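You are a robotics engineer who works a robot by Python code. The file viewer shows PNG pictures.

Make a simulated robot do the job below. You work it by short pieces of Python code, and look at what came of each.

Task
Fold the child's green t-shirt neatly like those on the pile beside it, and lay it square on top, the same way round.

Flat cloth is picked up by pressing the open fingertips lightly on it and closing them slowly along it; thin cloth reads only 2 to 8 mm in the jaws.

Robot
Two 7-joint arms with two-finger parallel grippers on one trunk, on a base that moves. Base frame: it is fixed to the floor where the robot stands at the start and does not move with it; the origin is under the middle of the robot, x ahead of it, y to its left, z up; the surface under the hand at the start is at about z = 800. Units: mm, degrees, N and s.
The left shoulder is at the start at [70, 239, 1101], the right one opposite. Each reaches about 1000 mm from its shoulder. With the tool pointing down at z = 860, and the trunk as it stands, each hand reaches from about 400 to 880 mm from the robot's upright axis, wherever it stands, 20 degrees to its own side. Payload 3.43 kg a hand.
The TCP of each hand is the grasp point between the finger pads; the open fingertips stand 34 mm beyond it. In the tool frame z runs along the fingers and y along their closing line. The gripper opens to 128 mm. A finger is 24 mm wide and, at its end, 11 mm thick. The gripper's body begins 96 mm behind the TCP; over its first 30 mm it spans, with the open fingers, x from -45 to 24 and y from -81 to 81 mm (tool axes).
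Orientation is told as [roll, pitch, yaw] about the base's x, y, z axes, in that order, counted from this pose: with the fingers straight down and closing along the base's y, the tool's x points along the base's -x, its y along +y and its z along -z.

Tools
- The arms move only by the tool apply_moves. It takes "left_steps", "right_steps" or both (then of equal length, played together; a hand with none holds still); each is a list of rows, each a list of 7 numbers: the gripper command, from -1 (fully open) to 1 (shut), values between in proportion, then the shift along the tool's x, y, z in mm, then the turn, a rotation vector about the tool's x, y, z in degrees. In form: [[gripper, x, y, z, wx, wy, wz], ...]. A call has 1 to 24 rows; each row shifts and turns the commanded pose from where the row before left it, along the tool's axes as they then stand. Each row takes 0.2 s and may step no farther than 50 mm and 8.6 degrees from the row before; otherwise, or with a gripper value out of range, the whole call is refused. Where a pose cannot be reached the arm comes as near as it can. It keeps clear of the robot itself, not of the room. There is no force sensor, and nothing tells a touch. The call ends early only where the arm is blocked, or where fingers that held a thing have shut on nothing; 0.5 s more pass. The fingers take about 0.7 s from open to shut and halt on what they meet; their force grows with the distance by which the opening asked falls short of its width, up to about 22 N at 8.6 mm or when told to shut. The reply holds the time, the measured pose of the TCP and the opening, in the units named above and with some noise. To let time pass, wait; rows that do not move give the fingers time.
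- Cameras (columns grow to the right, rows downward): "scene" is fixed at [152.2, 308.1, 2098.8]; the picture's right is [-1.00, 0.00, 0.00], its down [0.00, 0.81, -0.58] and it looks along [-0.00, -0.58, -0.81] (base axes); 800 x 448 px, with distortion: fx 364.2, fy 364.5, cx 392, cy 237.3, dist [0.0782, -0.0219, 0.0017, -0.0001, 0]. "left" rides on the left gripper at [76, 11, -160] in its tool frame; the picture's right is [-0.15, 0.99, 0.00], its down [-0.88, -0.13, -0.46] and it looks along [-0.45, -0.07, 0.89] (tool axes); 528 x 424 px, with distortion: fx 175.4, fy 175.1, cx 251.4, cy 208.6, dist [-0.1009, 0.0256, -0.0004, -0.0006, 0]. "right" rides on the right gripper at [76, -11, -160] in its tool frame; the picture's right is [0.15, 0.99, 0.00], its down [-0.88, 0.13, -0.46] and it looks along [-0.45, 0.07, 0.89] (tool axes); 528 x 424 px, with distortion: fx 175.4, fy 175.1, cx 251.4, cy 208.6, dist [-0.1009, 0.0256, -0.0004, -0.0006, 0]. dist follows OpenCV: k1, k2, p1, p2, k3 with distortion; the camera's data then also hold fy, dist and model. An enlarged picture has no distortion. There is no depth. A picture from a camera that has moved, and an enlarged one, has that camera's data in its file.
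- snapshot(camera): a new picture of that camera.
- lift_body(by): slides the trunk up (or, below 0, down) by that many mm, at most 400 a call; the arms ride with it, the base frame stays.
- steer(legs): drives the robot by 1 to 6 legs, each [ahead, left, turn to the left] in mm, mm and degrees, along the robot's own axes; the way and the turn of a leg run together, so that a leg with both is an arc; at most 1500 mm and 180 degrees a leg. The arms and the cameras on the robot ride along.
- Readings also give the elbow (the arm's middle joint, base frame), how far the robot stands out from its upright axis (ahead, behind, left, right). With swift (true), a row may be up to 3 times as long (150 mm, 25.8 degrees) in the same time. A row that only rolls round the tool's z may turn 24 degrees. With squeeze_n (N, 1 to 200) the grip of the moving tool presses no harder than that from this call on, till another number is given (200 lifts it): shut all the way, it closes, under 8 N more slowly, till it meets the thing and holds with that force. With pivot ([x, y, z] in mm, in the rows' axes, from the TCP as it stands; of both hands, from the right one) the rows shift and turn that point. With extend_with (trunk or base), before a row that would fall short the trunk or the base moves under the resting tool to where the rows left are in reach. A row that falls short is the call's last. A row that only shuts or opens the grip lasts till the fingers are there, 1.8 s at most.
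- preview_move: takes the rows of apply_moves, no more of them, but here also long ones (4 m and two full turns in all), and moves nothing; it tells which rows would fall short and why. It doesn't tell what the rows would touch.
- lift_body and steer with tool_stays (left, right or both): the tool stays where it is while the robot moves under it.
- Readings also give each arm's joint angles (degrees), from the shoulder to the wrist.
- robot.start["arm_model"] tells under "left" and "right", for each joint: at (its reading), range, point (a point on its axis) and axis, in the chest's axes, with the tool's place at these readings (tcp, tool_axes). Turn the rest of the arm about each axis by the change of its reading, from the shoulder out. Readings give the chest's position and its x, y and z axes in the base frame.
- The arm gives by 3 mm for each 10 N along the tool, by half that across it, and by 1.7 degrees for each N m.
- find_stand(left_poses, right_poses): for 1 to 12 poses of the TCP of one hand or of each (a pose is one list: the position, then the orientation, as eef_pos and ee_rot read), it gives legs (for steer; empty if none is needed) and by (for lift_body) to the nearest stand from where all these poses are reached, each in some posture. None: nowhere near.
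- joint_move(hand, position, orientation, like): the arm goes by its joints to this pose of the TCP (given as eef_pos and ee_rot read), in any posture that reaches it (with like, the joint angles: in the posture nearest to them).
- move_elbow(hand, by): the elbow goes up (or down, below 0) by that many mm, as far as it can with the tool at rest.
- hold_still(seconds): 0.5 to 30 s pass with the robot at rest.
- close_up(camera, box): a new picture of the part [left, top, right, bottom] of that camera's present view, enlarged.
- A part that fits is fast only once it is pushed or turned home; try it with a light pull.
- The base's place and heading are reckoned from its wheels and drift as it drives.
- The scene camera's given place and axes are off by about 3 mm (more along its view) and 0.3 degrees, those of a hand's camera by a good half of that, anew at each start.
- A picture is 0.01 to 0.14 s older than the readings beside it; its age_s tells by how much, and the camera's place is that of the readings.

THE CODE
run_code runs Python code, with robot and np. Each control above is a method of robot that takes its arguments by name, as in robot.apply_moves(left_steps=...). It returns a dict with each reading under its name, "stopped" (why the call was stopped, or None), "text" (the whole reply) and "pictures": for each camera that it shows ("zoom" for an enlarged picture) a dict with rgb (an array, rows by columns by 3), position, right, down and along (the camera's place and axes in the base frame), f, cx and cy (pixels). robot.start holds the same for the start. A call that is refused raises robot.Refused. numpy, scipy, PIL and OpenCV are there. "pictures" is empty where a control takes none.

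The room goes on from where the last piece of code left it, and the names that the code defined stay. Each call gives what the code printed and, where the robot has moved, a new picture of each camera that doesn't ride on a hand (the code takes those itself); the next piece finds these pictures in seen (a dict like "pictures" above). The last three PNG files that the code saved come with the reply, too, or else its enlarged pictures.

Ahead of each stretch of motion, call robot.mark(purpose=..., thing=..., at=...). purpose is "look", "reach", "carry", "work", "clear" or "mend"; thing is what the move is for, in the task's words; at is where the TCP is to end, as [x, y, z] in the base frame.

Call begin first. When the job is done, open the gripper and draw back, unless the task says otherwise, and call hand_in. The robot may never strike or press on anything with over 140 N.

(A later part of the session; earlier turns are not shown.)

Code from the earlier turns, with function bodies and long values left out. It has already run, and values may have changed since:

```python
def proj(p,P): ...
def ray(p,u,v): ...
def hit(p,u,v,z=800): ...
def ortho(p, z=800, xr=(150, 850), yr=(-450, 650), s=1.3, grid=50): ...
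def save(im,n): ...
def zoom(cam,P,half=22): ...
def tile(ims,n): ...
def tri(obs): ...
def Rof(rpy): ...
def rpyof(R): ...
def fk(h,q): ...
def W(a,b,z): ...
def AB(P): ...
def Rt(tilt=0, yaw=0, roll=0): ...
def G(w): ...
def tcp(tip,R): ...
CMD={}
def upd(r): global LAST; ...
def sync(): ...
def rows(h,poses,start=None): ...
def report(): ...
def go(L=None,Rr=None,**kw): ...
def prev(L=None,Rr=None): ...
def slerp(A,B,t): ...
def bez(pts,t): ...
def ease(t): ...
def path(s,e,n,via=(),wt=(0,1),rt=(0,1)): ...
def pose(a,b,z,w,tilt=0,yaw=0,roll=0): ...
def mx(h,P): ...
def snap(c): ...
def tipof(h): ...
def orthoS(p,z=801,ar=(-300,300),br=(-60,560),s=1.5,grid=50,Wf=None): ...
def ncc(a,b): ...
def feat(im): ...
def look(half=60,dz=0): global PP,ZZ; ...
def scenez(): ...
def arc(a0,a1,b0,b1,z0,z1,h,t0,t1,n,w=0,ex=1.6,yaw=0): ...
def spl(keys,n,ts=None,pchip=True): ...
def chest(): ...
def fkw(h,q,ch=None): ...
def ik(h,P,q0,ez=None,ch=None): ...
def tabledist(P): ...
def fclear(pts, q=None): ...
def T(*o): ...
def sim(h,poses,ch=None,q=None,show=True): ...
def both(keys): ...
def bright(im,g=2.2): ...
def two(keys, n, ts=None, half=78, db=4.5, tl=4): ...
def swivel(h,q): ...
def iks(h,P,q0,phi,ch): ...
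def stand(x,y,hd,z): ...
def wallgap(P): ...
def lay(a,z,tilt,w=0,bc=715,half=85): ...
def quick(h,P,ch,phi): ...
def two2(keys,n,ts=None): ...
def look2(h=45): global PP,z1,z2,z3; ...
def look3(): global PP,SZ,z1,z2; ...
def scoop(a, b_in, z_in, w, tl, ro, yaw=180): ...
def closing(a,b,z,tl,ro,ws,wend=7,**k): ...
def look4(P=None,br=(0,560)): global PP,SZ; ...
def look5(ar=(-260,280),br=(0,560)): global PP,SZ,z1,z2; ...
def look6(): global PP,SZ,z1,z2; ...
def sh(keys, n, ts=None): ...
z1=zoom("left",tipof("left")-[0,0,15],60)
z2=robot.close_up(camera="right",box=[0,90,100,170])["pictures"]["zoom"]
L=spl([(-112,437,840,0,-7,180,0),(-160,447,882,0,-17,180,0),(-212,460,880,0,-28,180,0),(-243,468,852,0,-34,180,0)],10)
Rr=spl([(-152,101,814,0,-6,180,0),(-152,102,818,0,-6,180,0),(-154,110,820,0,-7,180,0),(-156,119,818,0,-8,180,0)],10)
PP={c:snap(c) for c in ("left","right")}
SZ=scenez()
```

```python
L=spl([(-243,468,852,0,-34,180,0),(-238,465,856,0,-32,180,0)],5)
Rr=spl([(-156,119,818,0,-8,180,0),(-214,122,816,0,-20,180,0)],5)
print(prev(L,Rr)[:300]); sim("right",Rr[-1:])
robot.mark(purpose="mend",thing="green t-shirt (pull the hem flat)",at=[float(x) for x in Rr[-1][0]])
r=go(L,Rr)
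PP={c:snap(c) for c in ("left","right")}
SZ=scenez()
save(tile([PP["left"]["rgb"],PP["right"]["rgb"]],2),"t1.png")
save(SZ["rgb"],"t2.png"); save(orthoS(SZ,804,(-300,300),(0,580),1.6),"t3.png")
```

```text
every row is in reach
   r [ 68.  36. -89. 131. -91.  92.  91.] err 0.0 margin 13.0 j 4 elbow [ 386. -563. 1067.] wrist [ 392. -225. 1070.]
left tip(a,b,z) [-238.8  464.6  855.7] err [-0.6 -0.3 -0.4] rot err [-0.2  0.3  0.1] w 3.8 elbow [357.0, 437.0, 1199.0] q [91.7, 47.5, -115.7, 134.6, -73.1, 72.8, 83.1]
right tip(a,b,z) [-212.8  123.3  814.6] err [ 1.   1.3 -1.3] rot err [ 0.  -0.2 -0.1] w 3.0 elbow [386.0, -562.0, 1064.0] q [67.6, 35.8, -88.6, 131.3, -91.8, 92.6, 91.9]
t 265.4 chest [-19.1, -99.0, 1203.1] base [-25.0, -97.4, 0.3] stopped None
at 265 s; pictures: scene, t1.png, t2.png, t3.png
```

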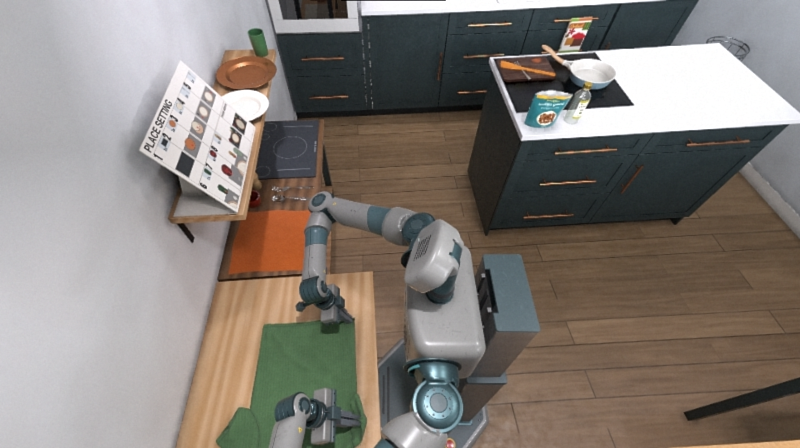

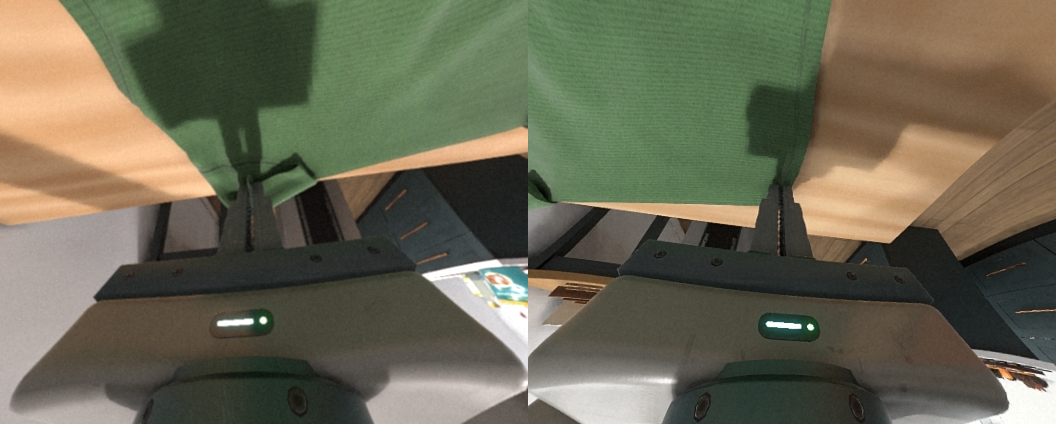

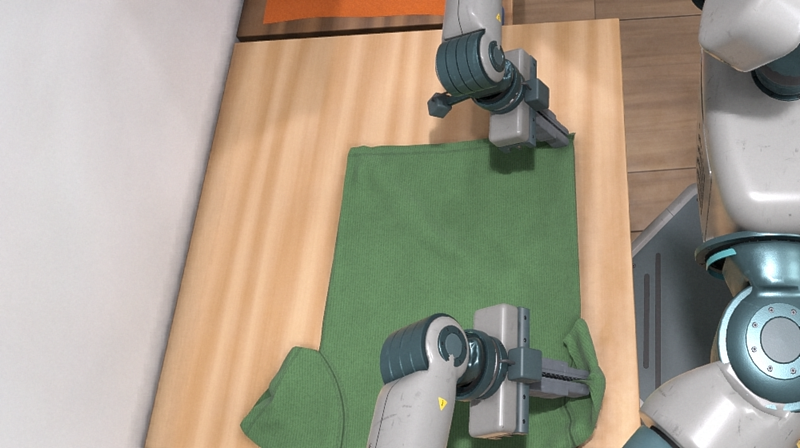

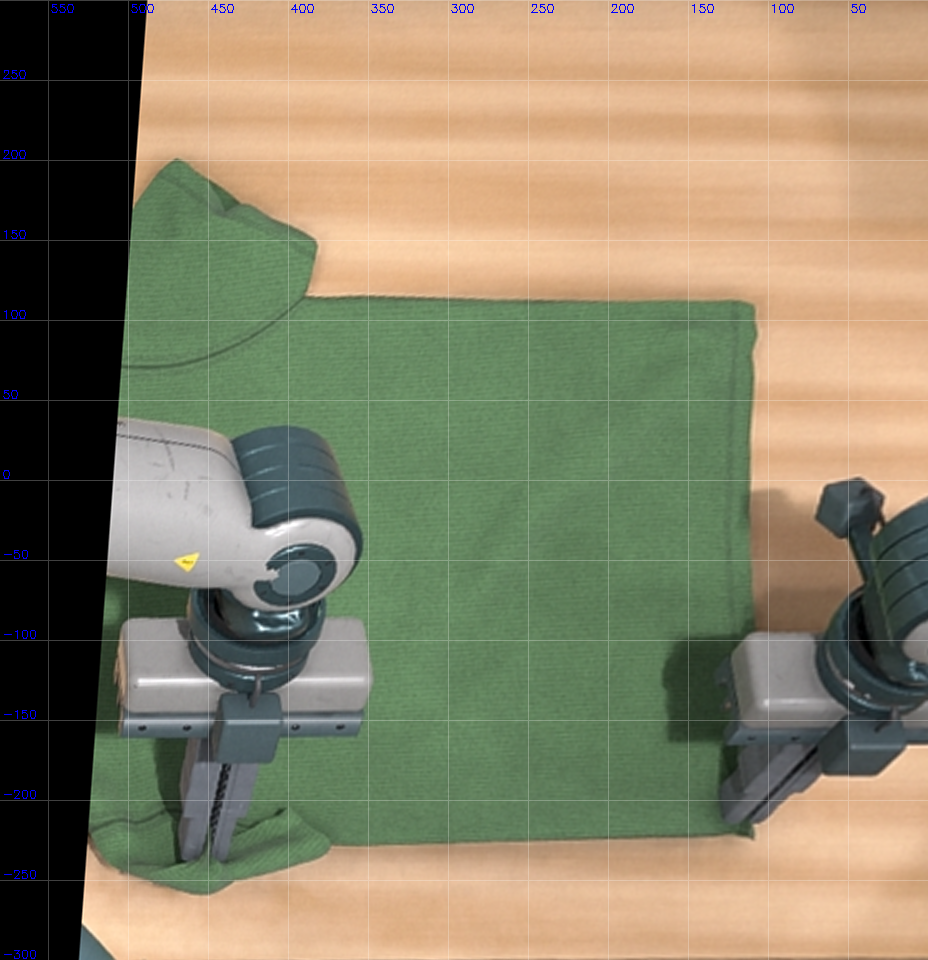

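```python
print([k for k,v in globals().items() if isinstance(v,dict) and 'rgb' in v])
p0=robot.start["pictures"]["scene"]
save(orthoS(p0,802,(-300,300),(-40,540),1.6),"t1.png")
zl=robot.close_up(camera="left",box=[0,0,300,240])["pictures"]["zoom"]
save(orthoS(zl,803,(-280,20),(380,640),3,grid=25),"t2.png")
zr=robot.close_up(camera="right",box=[150,0,400,200])["pictures"]["zoom"]
save(orthoS(zr,803,(-280,20),(40,300),3,grid=25),"t3.png")
```

```text
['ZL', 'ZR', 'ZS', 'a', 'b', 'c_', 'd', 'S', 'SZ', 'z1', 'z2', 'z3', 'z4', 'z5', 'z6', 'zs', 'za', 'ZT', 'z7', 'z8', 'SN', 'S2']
at 265 s; pictures: t1.png, t2.png, t3.png
```

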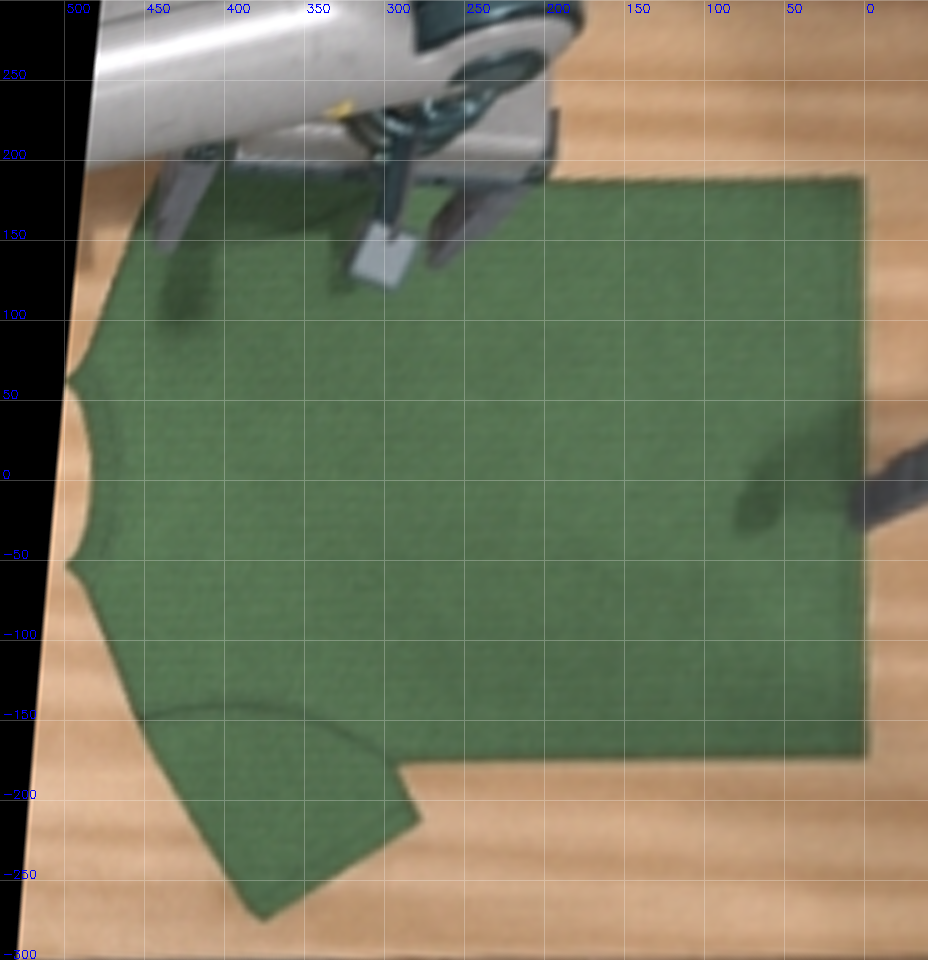

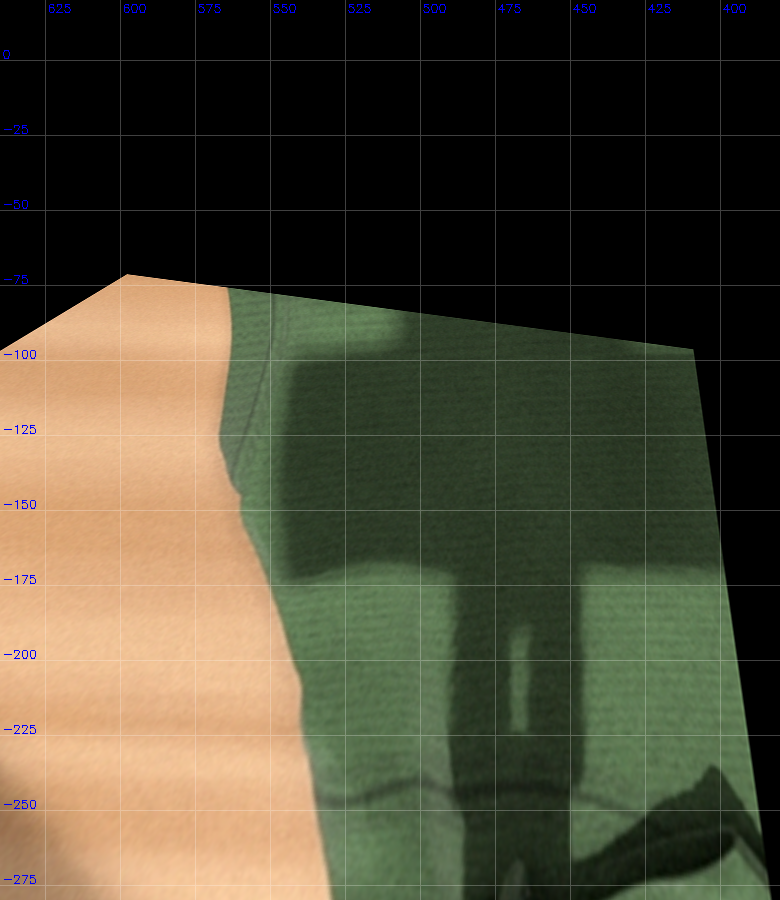

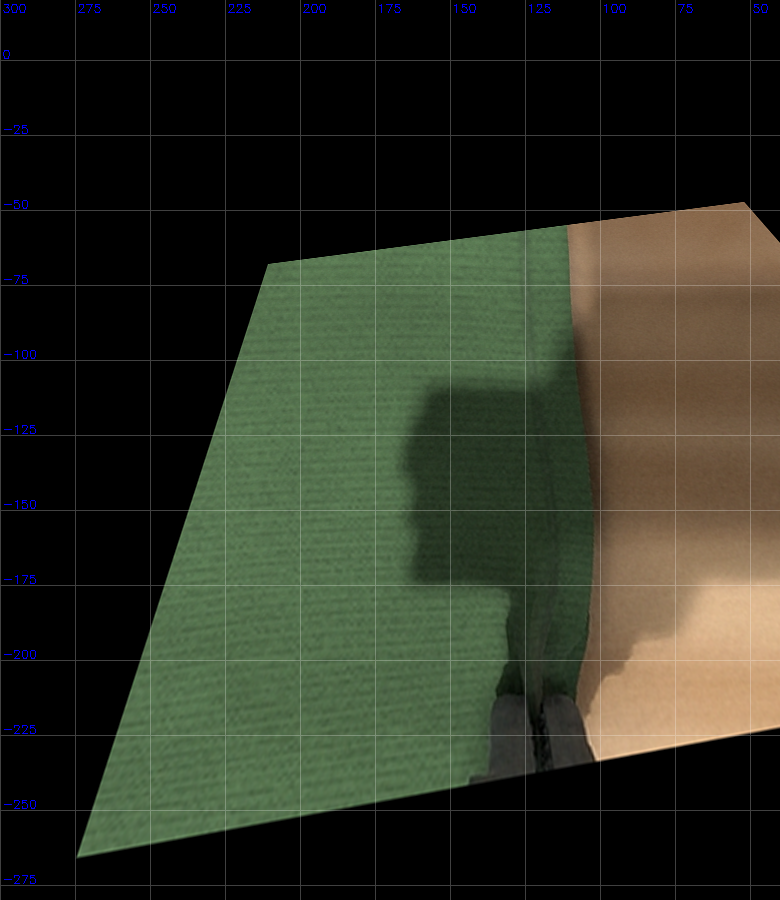

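```python
L=spl([(-238,465,856,0,-32,180,0),(-205,462,892,0,-26,180,0),(-160,459,912,0,-18,180,0),(-115,457,895,0,-10,180,0)],10)
Rr=spl([(-214,122,816,0,-20,180,0),(-202,122,828,0,-28,180,0),(-188,122,838,0,-35,180,0),(-174,122,840,0,-41,180,0)],10)
print(prev(L,Rr)[:300]); sim("left",L[3::3]); sim("right",Rr[3::3]+[pose(-140,122,828,0,-48,180,0)])
robot.mark(purpose="work",thing="green t-shirt (fold the near side in)",at=[float(x) for x in L[-1][0]])
r=go(L,Rr)
PP={c:snap(c) for c in ("left","right")}
SZ=scenez()
save(tile([PP["left"]["rgb"],PP["right"]["rgb"]],2),"t1.png")
save(SZ["rgb"],"t2.png"); save(orthoS(SZ,808,(-300,300),(0,580),1.6),"t3.png")
```

```text
every row is in reach
   l [  98.   48. -112.  135.  -72.   76.   84.] err 0.0 margin 9.0 j 4 elbow [ 356.  438. 1236.] wrist [ 405.  116. 1143.]
   l [ 102.   47. -111.  134.  -75.   77.   85.] err 0.0 margin 10.0 j 4 elbow [ 355.  436. 1255.] wrist [ 415.  114. 1170.]
   l [ 101.   47. -112.  132.  -83.   75.   86.] err 0.0 margin 12.0 j 4 elbow [ 359.  433. 1251.] wrist [ 422.  113. 1161.]
   r [ 68.  35. -86. 121. -81.  95.  84.] err 0.0 margin 20.0 j 6 elbow [ 392. -555. 1068.] wrist [ 447. -221. 1065.]
   r [ 68.  33. -86. 114. -75.  98.  79.] err 0.0 margin 17.0 j 6 elbow [ 397. -545. 1067.] wrist [ 484. -218. 1058.]
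   r [ 68.  32. -86. 107. -71. 101.  75.] err 0.0 margin 14.0 j 6 elbow [ 402. -534. 1063.] wrist [ 517. -216. 1044.]
   r [ 67.  27. -86.  93. -67. 106.  67.] err 0.0 margin 9.0 j 6 elbow [ 412. -506. 1052.] wrist [ 574. -212. 1009.]
left tip(a,b,z) [-116.   457.   894.6] err [-0.8 -0.1 -0.4] rot err [-0.   0.3  0.2] w 3.8 elbow [357.0, 432.0, 1256.0] q [102.0, 46.8, -112.7, 133.0, -83.0, 74.7, 86.4]
right tip(a,b,z) [-172.8  123.1  838.9] err [ 1.   1.1 -1.1] rot err [ 0.2 -0.1 -0.1] w 3.0 elbow [404.0, -536.0, 1068.0] q [69.1, 31.7, -86.8, 108.1, -70.1, 99.6, 75.1]
t 268.0 chest [-18.7, -98.9, 1201.7] base [-25.0, -97.4, 0.3] stopped None
at 268 s; pictures: scene, t1.png, t2.png, t3.png
```

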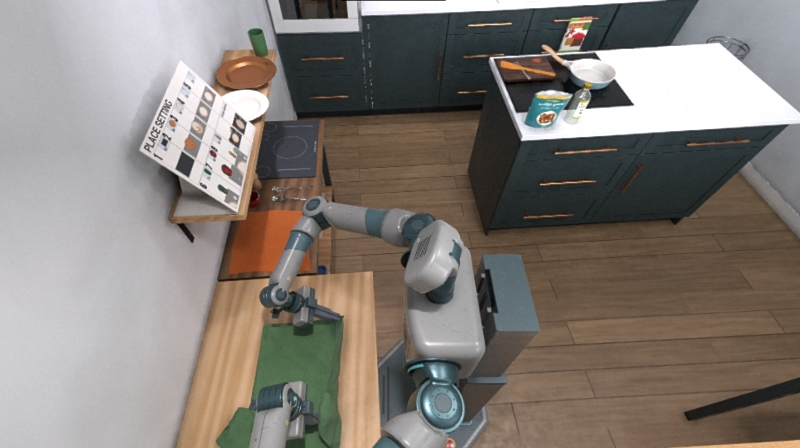

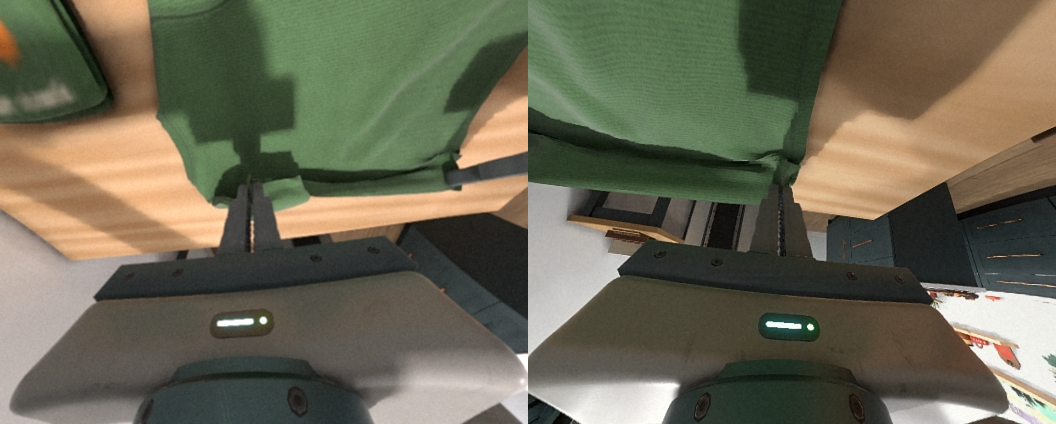

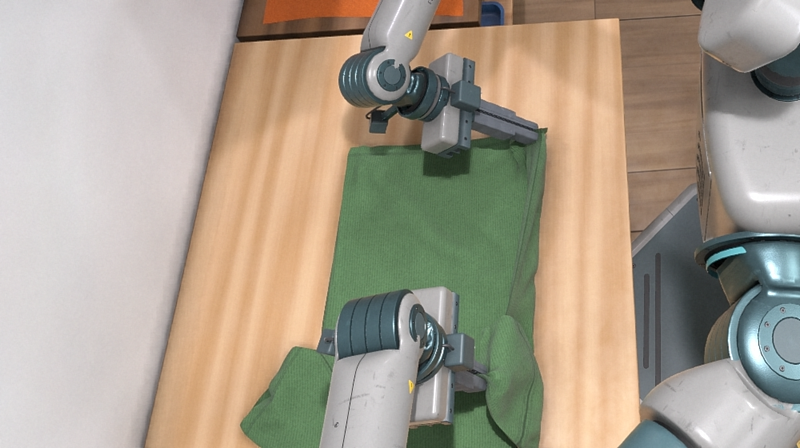

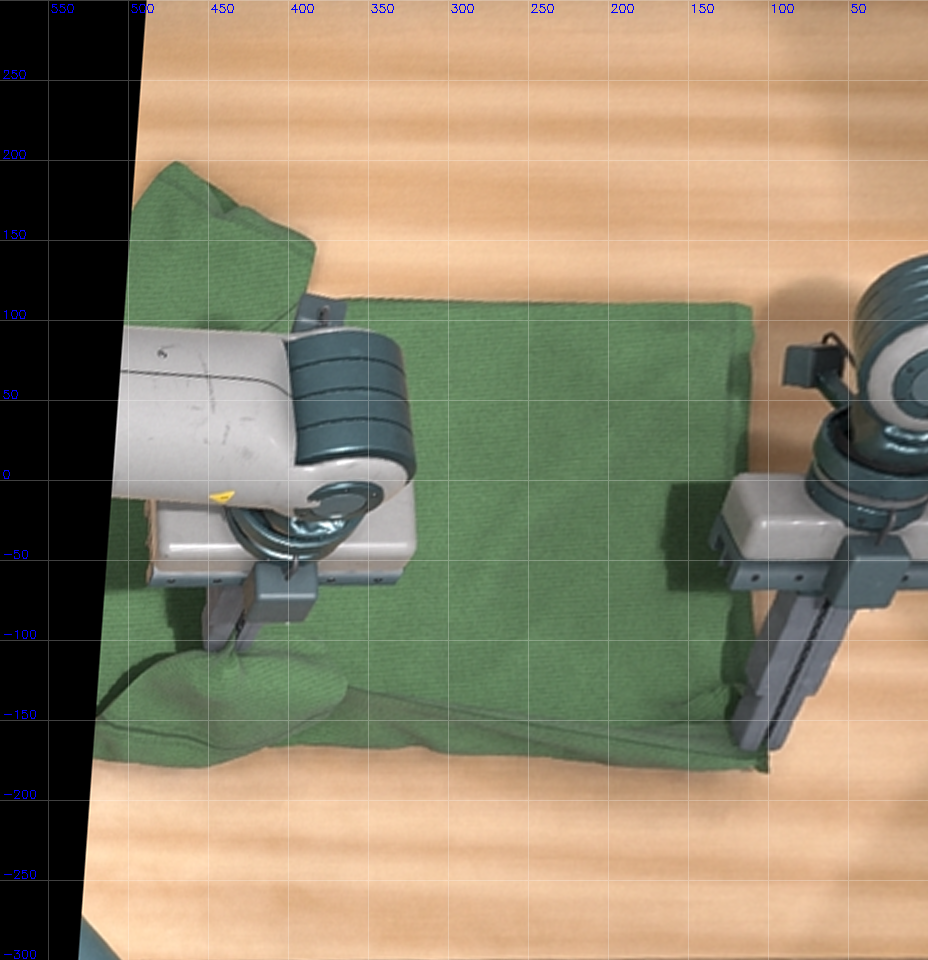

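```python
L=spl([(-115,457,895,0,-10,180,0),(-86,456,868,0,-4,180,0),(-66,456,828,0,0,180,0)],7)
Rr=spl([(-174,122,840,0,-41,180,0),(-155,122,838,0,-45,180,0),(-138,122,828,0,-47,180,0)],7)
print(prev(L,Rr)[:300])
robot.mark(purpose="work",thing="green t-shirt (fold the near side in)",at=[float(x) for x in L[-1][0]])
r=go(L,Rr)
PP={c:snap(c) for c in ("left","right")}
SZ=scenez()
save(tile([PP["left"]["rgb"],PP["right"]["rgb"]],2),"t1.png")
save(SZ["rgb"],"t2.png"); save(orthoS(SZ,812,(-300,300),(0,580),1.6),"t3.png")
```

```text
every row is in reach
left tip(a,b,z) [-67.2 456.  826.9] err [-1.3 -0.1 -1.1] rot err [ 0.  -0.1  0.1] w 3.8 elbow [368.0, 425.0, 1216.0] q [94.9, 45.4, -115.9, 130.8, -102.7, 70.9, 90.8]
right tip(a,b,z) [-137.5  123.1  826.3] err [ 0.3  1.  -1.6] rot err [ 0.2 -0.3 -0.1] w 3.0 elbow [419.0, -510.0, 1074.0] q [71.0, 27.9, -91.4, 95.1, -65.6, 101.5, 65.9]
t 270.2 chest [-18.5, -98.8, 1202.4] base [-25.0, -97.4, 0.3] stopped None
at 270 s; pictures: scene, t1.png, t2.png, t3.png
```

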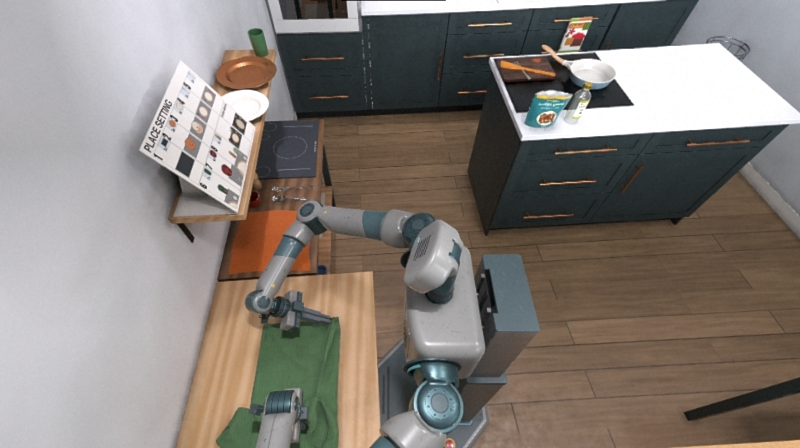

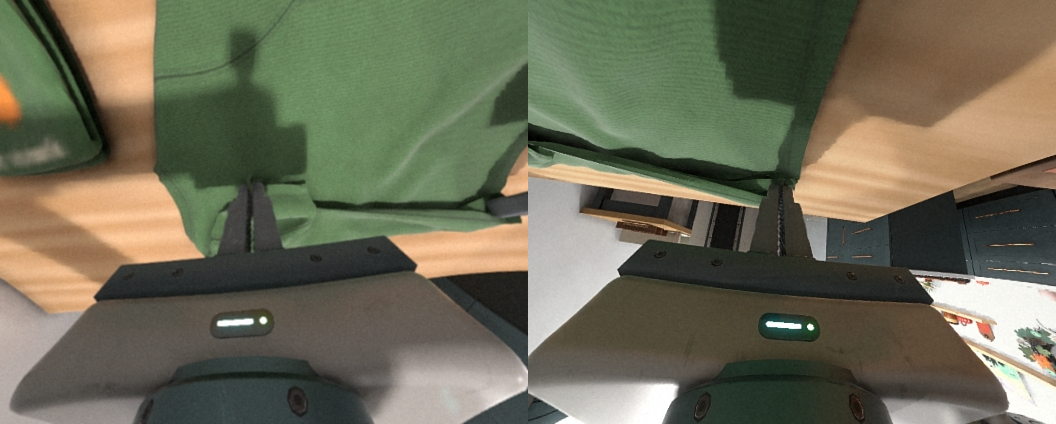

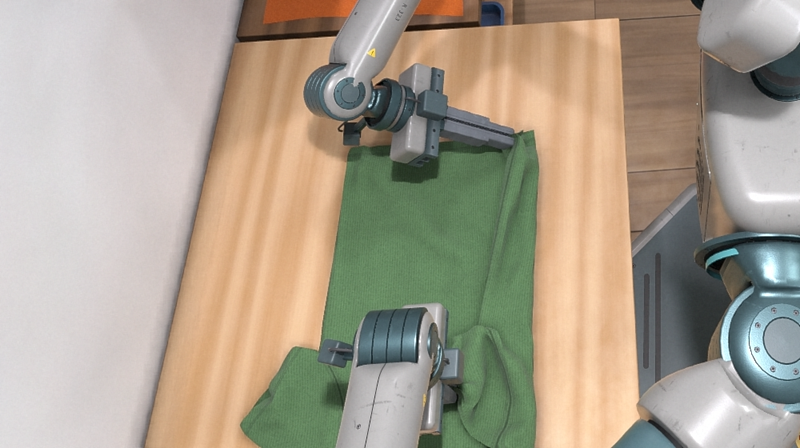

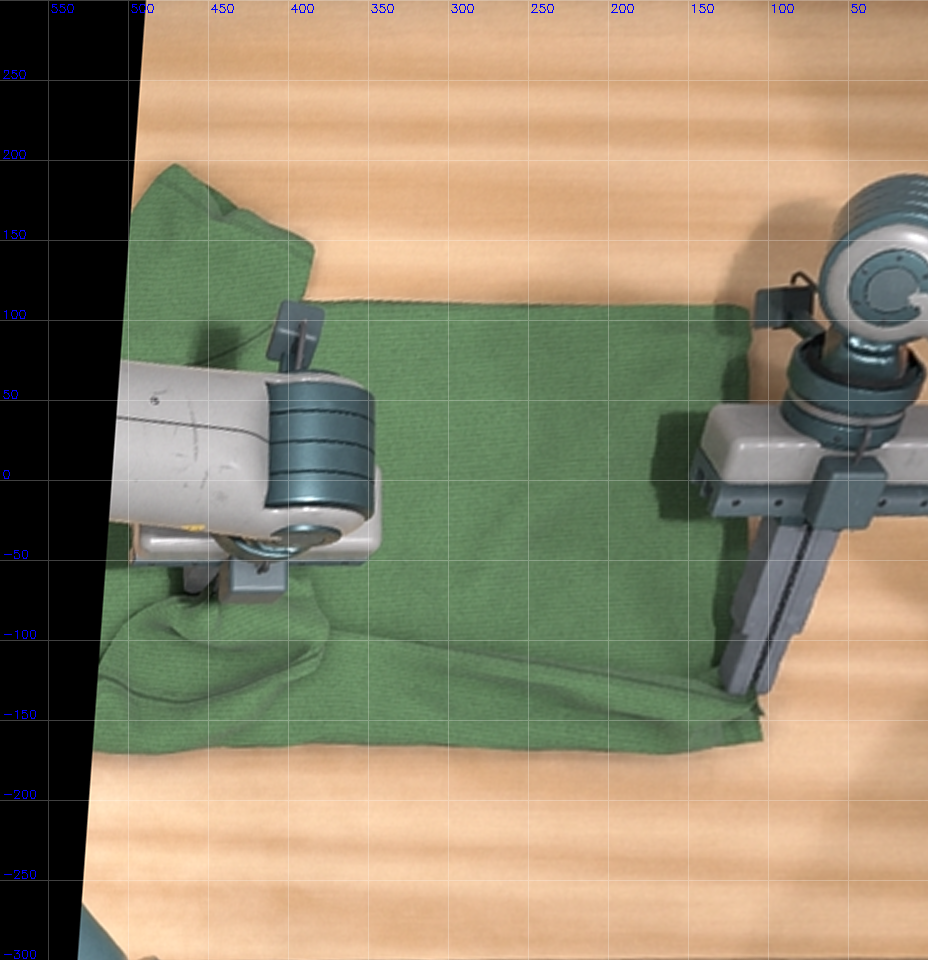

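```python
L=[pose(-58,456,822,0,0,180,0),pose(-50,456,816,0,0,180,0),pose(-50,456,815,12,0,180,0),pose(-50,456,816,24,0,180,0),pose(-50,456,820,34,0,180,0),pose(-50,456,840,36,0,180,0),pose(-50,456,865,36,0,180,0),pose(-50,456,880,36,0,180,0)]
Rr=[pose(-131,122,824,0,-47,180,0),pose(-124,122,820,0,-47,180,0),pose(-124,122,820,12,-47,180,0),pose(-123,122,821,24,-47,180,0),pose(-119,122,825,34,-46,180,0),pose(-110,123,842,38,-40,180,0),pose(-112,126,862,42,-33,180,0),pose(-125,130,875,46,-26,180,0)]
print(prev(L,Rr)[:300],mx("right",Rr))
robot.mark(purpose="clear",thing="green t-shirt (near flap)",at=[float(x) for x in L[-1][0]])
r=go(L,Rr)
PP={c:snap(c) for c in ("left","right")}
SZ=scenez()
save(tile([PP["left"]["rgb"],PP["right"]["rgb"]],2),"t1.png")
save(SZ["rgb"],"t2.png"); save(orthoS(SZ,812,(-300,300),(0,580),1.6),"t3.png")
```

```text
every row is in reach (np.float64(23.3), np.float64(7.0))
left tip(a,b,z) [-50.7 456.3 879. ] err [-0.5  0.3 -1. ] rot err [-0.1  0.3  0.1] w 36.9 elbow [362.0, 428.0, 1252.0] q [101.2, 46.0, -113.9, 129.5, -94.0, 72.8, 86.5]
right tip(a,b,z) [-123.7  131.2  873.2] err [ 1.1  1.2 -1.8] rot err [ 0.2 -0.2  0. ] w 45.6 elbow [422.0, -537.0, 1136.0] q [79.9, 31.9, -90.5, 113.4, -75.2, 93.3, 78.0]
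t 272.6 chest [-18.4, -98.9, 1202.8] base [-25.0, -97.4, 0.3] stopped None
at 273 s; pictures: scene, t1.png, t2.png, t3.png
```

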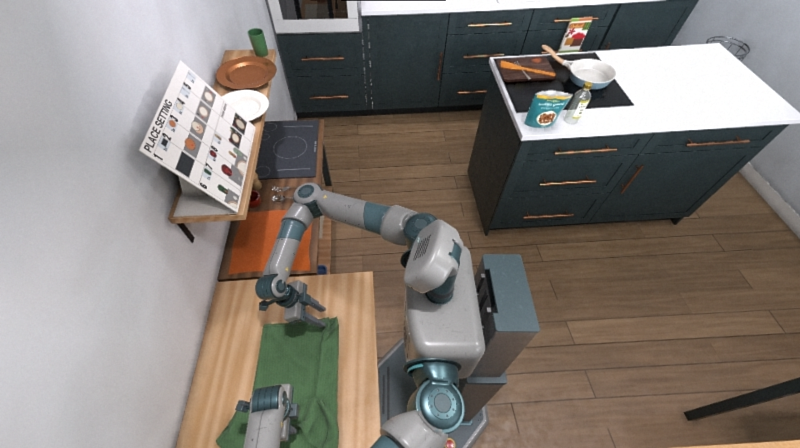

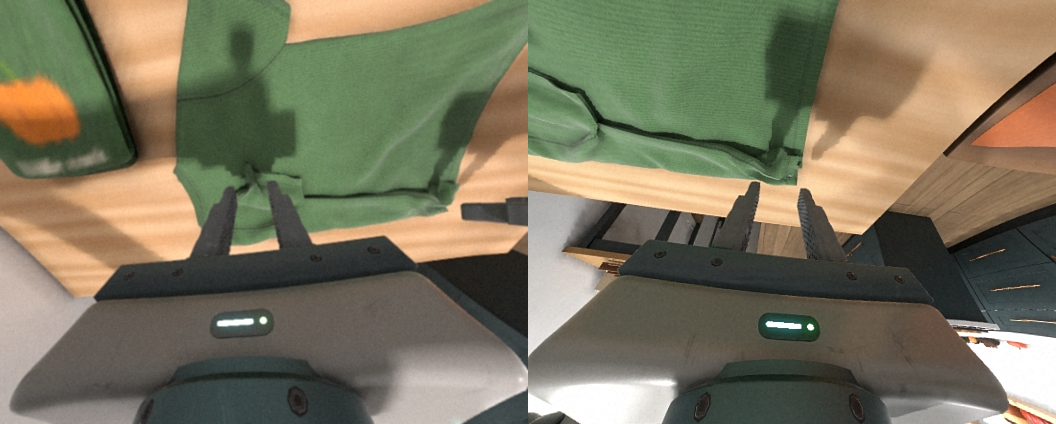

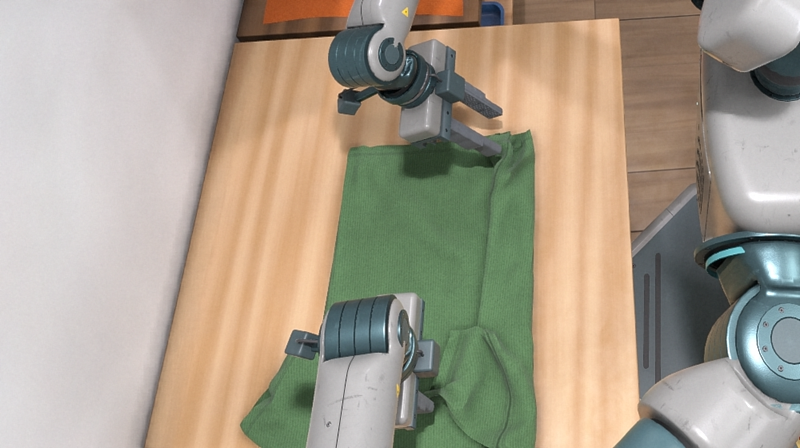

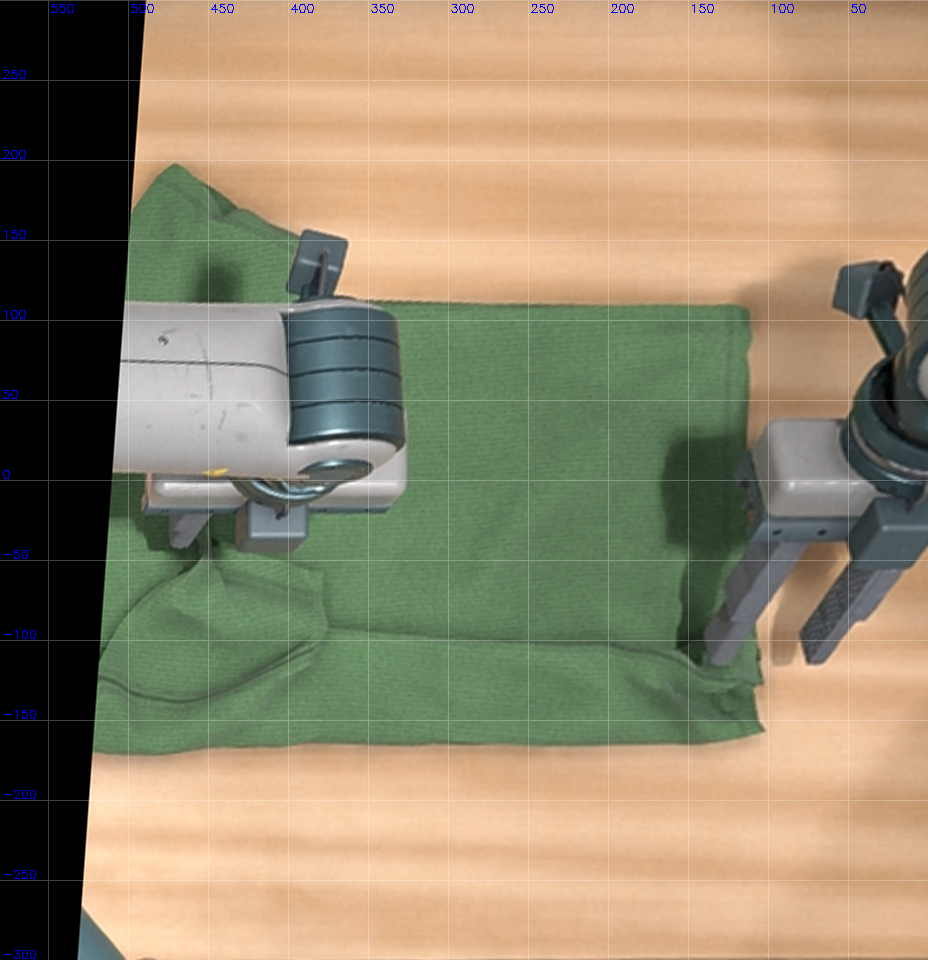

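```python
z2=zoom("right",W(-125,135,815),35); z1=zoom("left",W(-125,135,815),25); z3=zoom("left",W(-90,480,815),60)
S2=robot.close_up(camera="scene",box=[300,310,340,340])["pictures"]["zoom"]
save(tile([z1["rgb"],z2["rgb"],z3["rgb"],zoom("left",W(150,450,803),50)["rgb"]],2),"t1.png"); save(S2["rgb"],"t2.png")
save(orthoS(PP["left"],806,(-220,120),(300,660),2.4,grid=50),"t3.png")
```

```text
at 273 s; pictures: t1.png, t2.png, t3.png
```

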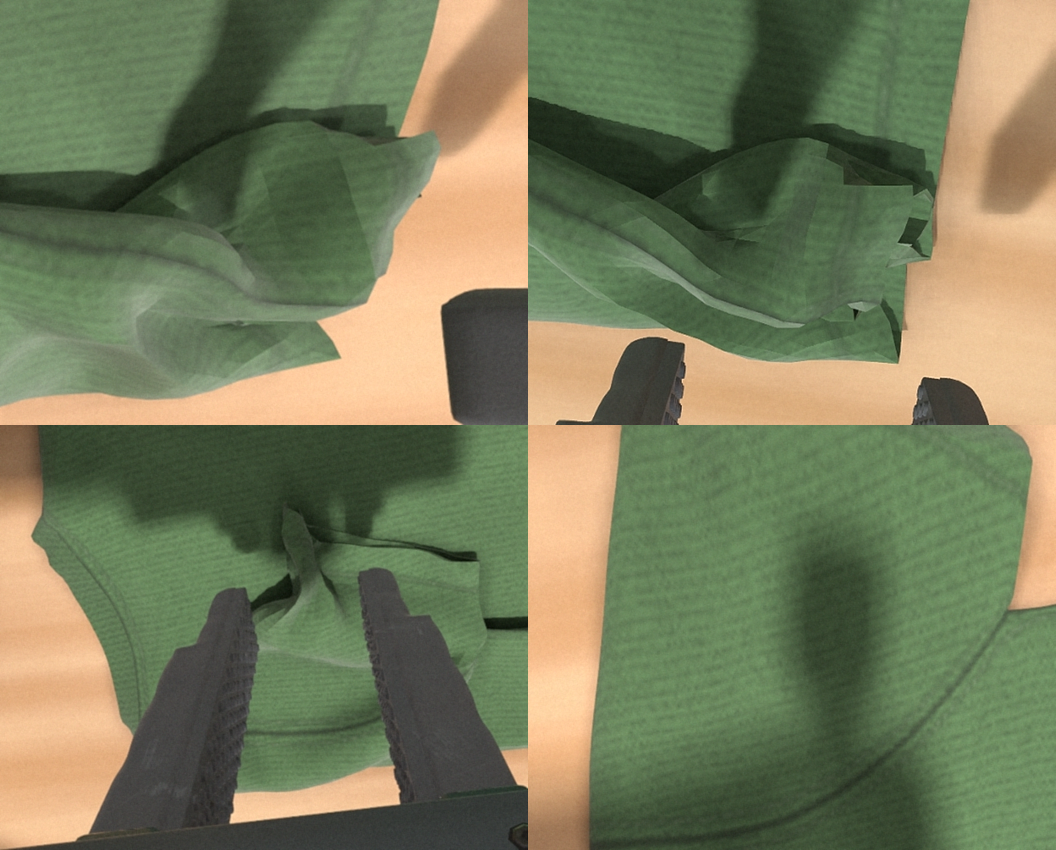

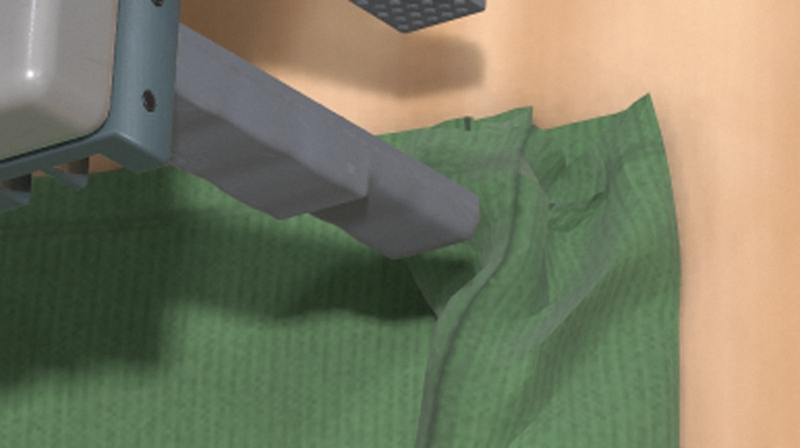

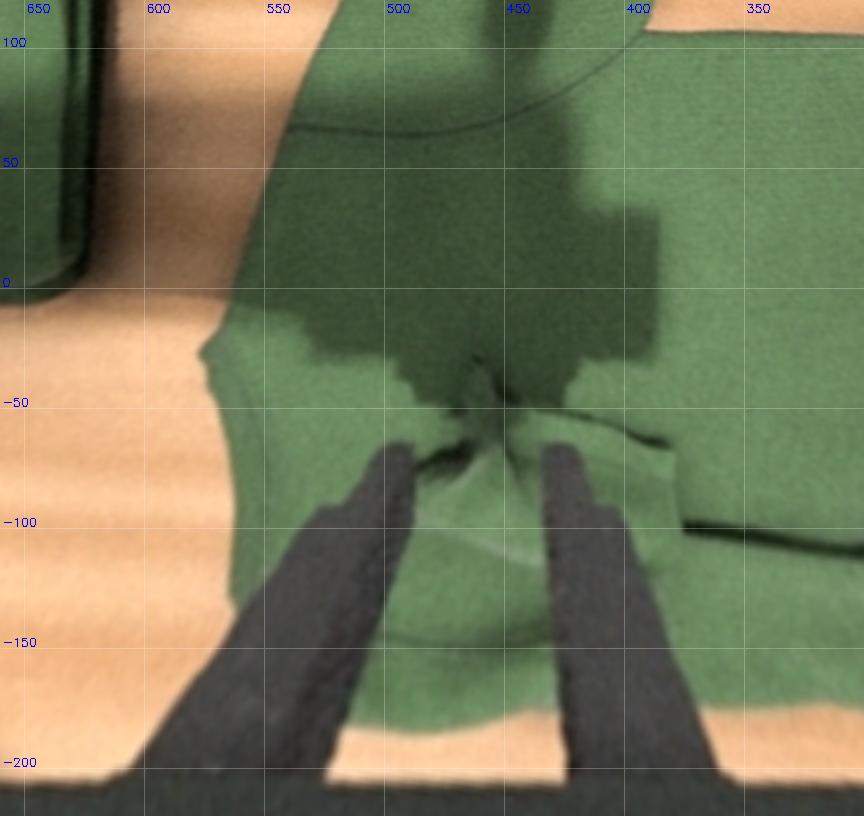

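```python
Rr=spl([(-125,130,875,46,-26,180,0),(-158,134,852,24,-16,180,0),(-155,135,822,20,-12,180,0),(-125,135,815,20,-10,180,0),(-85,135,815,20,-8,180,0),(-50,135,840,26,-8,180,0),(30,134,862,34,-8,180,0),(80,132,840,34,-8,180,0)],22,[0,0.14,0.28,0.42,0.58,0.68,0.85,1])
L=spl([(-50,456,880,36,0,180,0),(60,460,885,36,-2,180,0),(150,464,850,36,-4,180,0)],14)
L=[CMD["left"]]*8+L
print(prev(L,Rr)[:300],mx("right",Rr)); sim("right",Rr[3::6]+Rr[-1:]); sim("left",L[-1:])
robot.mark(purpose="work",thing="green t-shirt (stroke the near hem corner flat, then reach for the far side)",at=[float(x) for x in Rr[-1][0]])
r=go(L,Rr)
PP={c:snap(c) for c in ("left","right")}
SZ=scenez()
z1=zoom("left",W(150,465,803),60); z2=zoom("right",W(85,135,803),50)
save(tile([PP["left"]["rgb"],PP["right"]["rgb"],z1["rgb"],z2["rgb"]],2),"t1.png")
save(SZ["rgb"],"t2.png"); save(orthoS(z1,803,(80,230),(370,550),4.5,grid=25),"t3.png")
```

```text
every row is in reach (np.float64(24.1), np.float64(4.0))
   r [ 77.  34. -92. 127. -90.  89.  89.] err 0.0 margin 17.0 j 4 elbow [ 412. -548. 1119.] wrist [ 423. -210. 1104.]
   r [ 76.  33. -94. 123. -97.  87.  86.] err 0.0 margin 21.0 j 4 elbow [ 412. -544. 1111.] wrist [ 440. -208. 1081.]
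   r [ 80.  31. -91. 110. -92.  89.  75.] err 0.0 margin 26.0 j 6 elbow [ 427. -527. 1138.] wrist [ 521. -203. 1116.]
   r [ 81.  24. -90.  86. -91.  90.  58.] err 0.0 margin 25.0 j 6 elbow [ 447. -481. 1139.] wrist [ 630. -198. 1107.]
   r [ 81.  24. -90.  86. -91.  90.  58.] err 0.0 margin 25.0 j 6 elbow [ 447. -481. 1139.] wrist [ 630. -198. 1107.]
   l [  93.   34. -109.   84.  -82.   76.   52.] err 0.0 margin 38.0 j 3 elbow [ 419.  357. 1212.] wrist [ 658.  137. 1119.]
left tip(a,b,z) [149.2 464.7 848.8] err [-0.7  0.6 -1.2] rot err [-0.   0.2  0. ] w 36.9 elbow [416.0, 358.0, 1219.0] q [94.1, 34.6, -110.1, 84.9, -81.6, 75.0, 52.1]
right tip(a,b,z) [ 80.8 132.7 838.9] err [ 0.9  0.7 -1.1] rot err [0.2 0.2 0.2] w 31.9 elbow [447.0, -483.0, 1142.0] q [81.2, 24.1, -90.7, 86.9, -90.9, 89.2, 58.8]
t 277.6 chest [-17.4, -98.8, 1203.5] base [-25.0, -97.4, 0.3] stopped None
at 278 s; pictures: scene, t1.png, t2.png, t3.png
```

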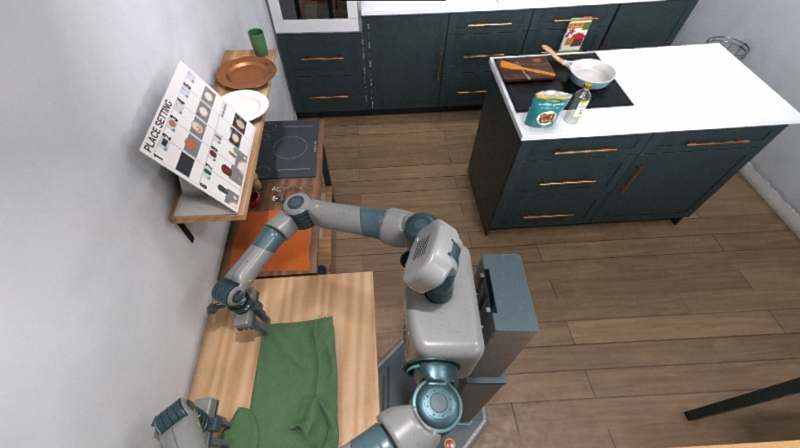

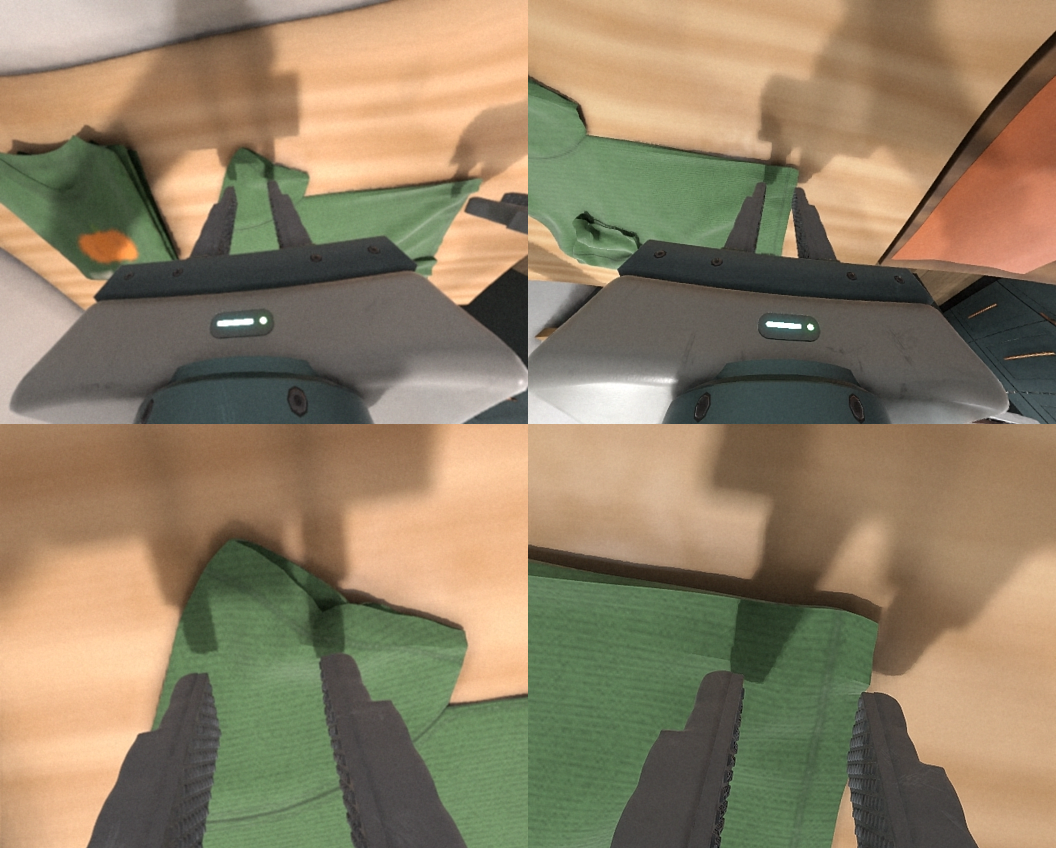

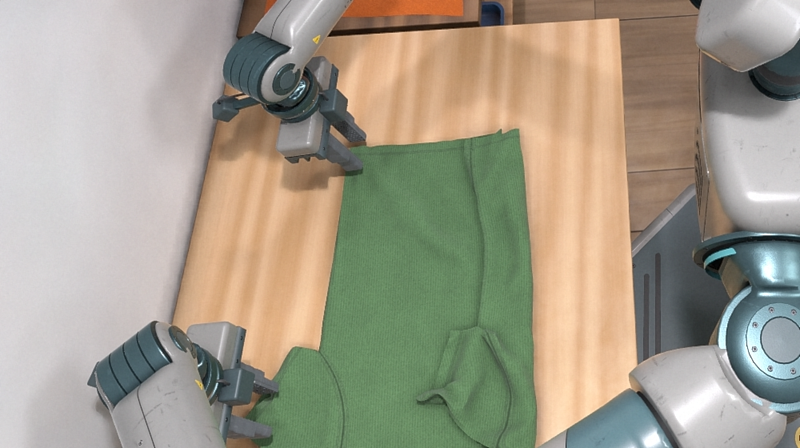

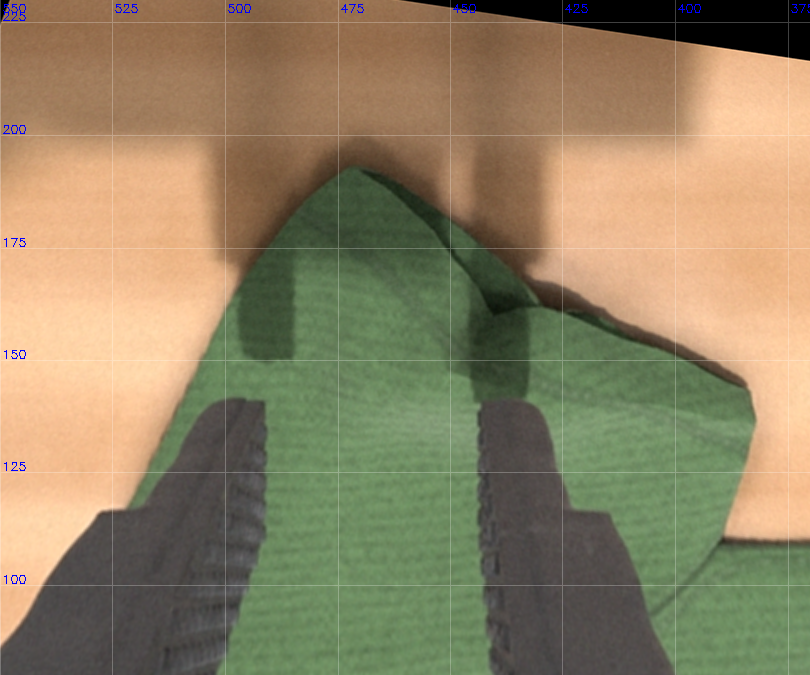

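```python
save(orthoS(SZ,808,(-250,250),(50,540),1.9),"t1.png")
save(orthoS(z2,803,(20,140),(80,200),5,grid=25),"t2.png")
S2=robot.close_up(camera="scene",box=[262,305,340,365])["pictures"]["zoom"]; save(S2["rgb"],"t3.png")
```

```text
at 278 s; pictures: t1.png, t2.png, t3.png
```

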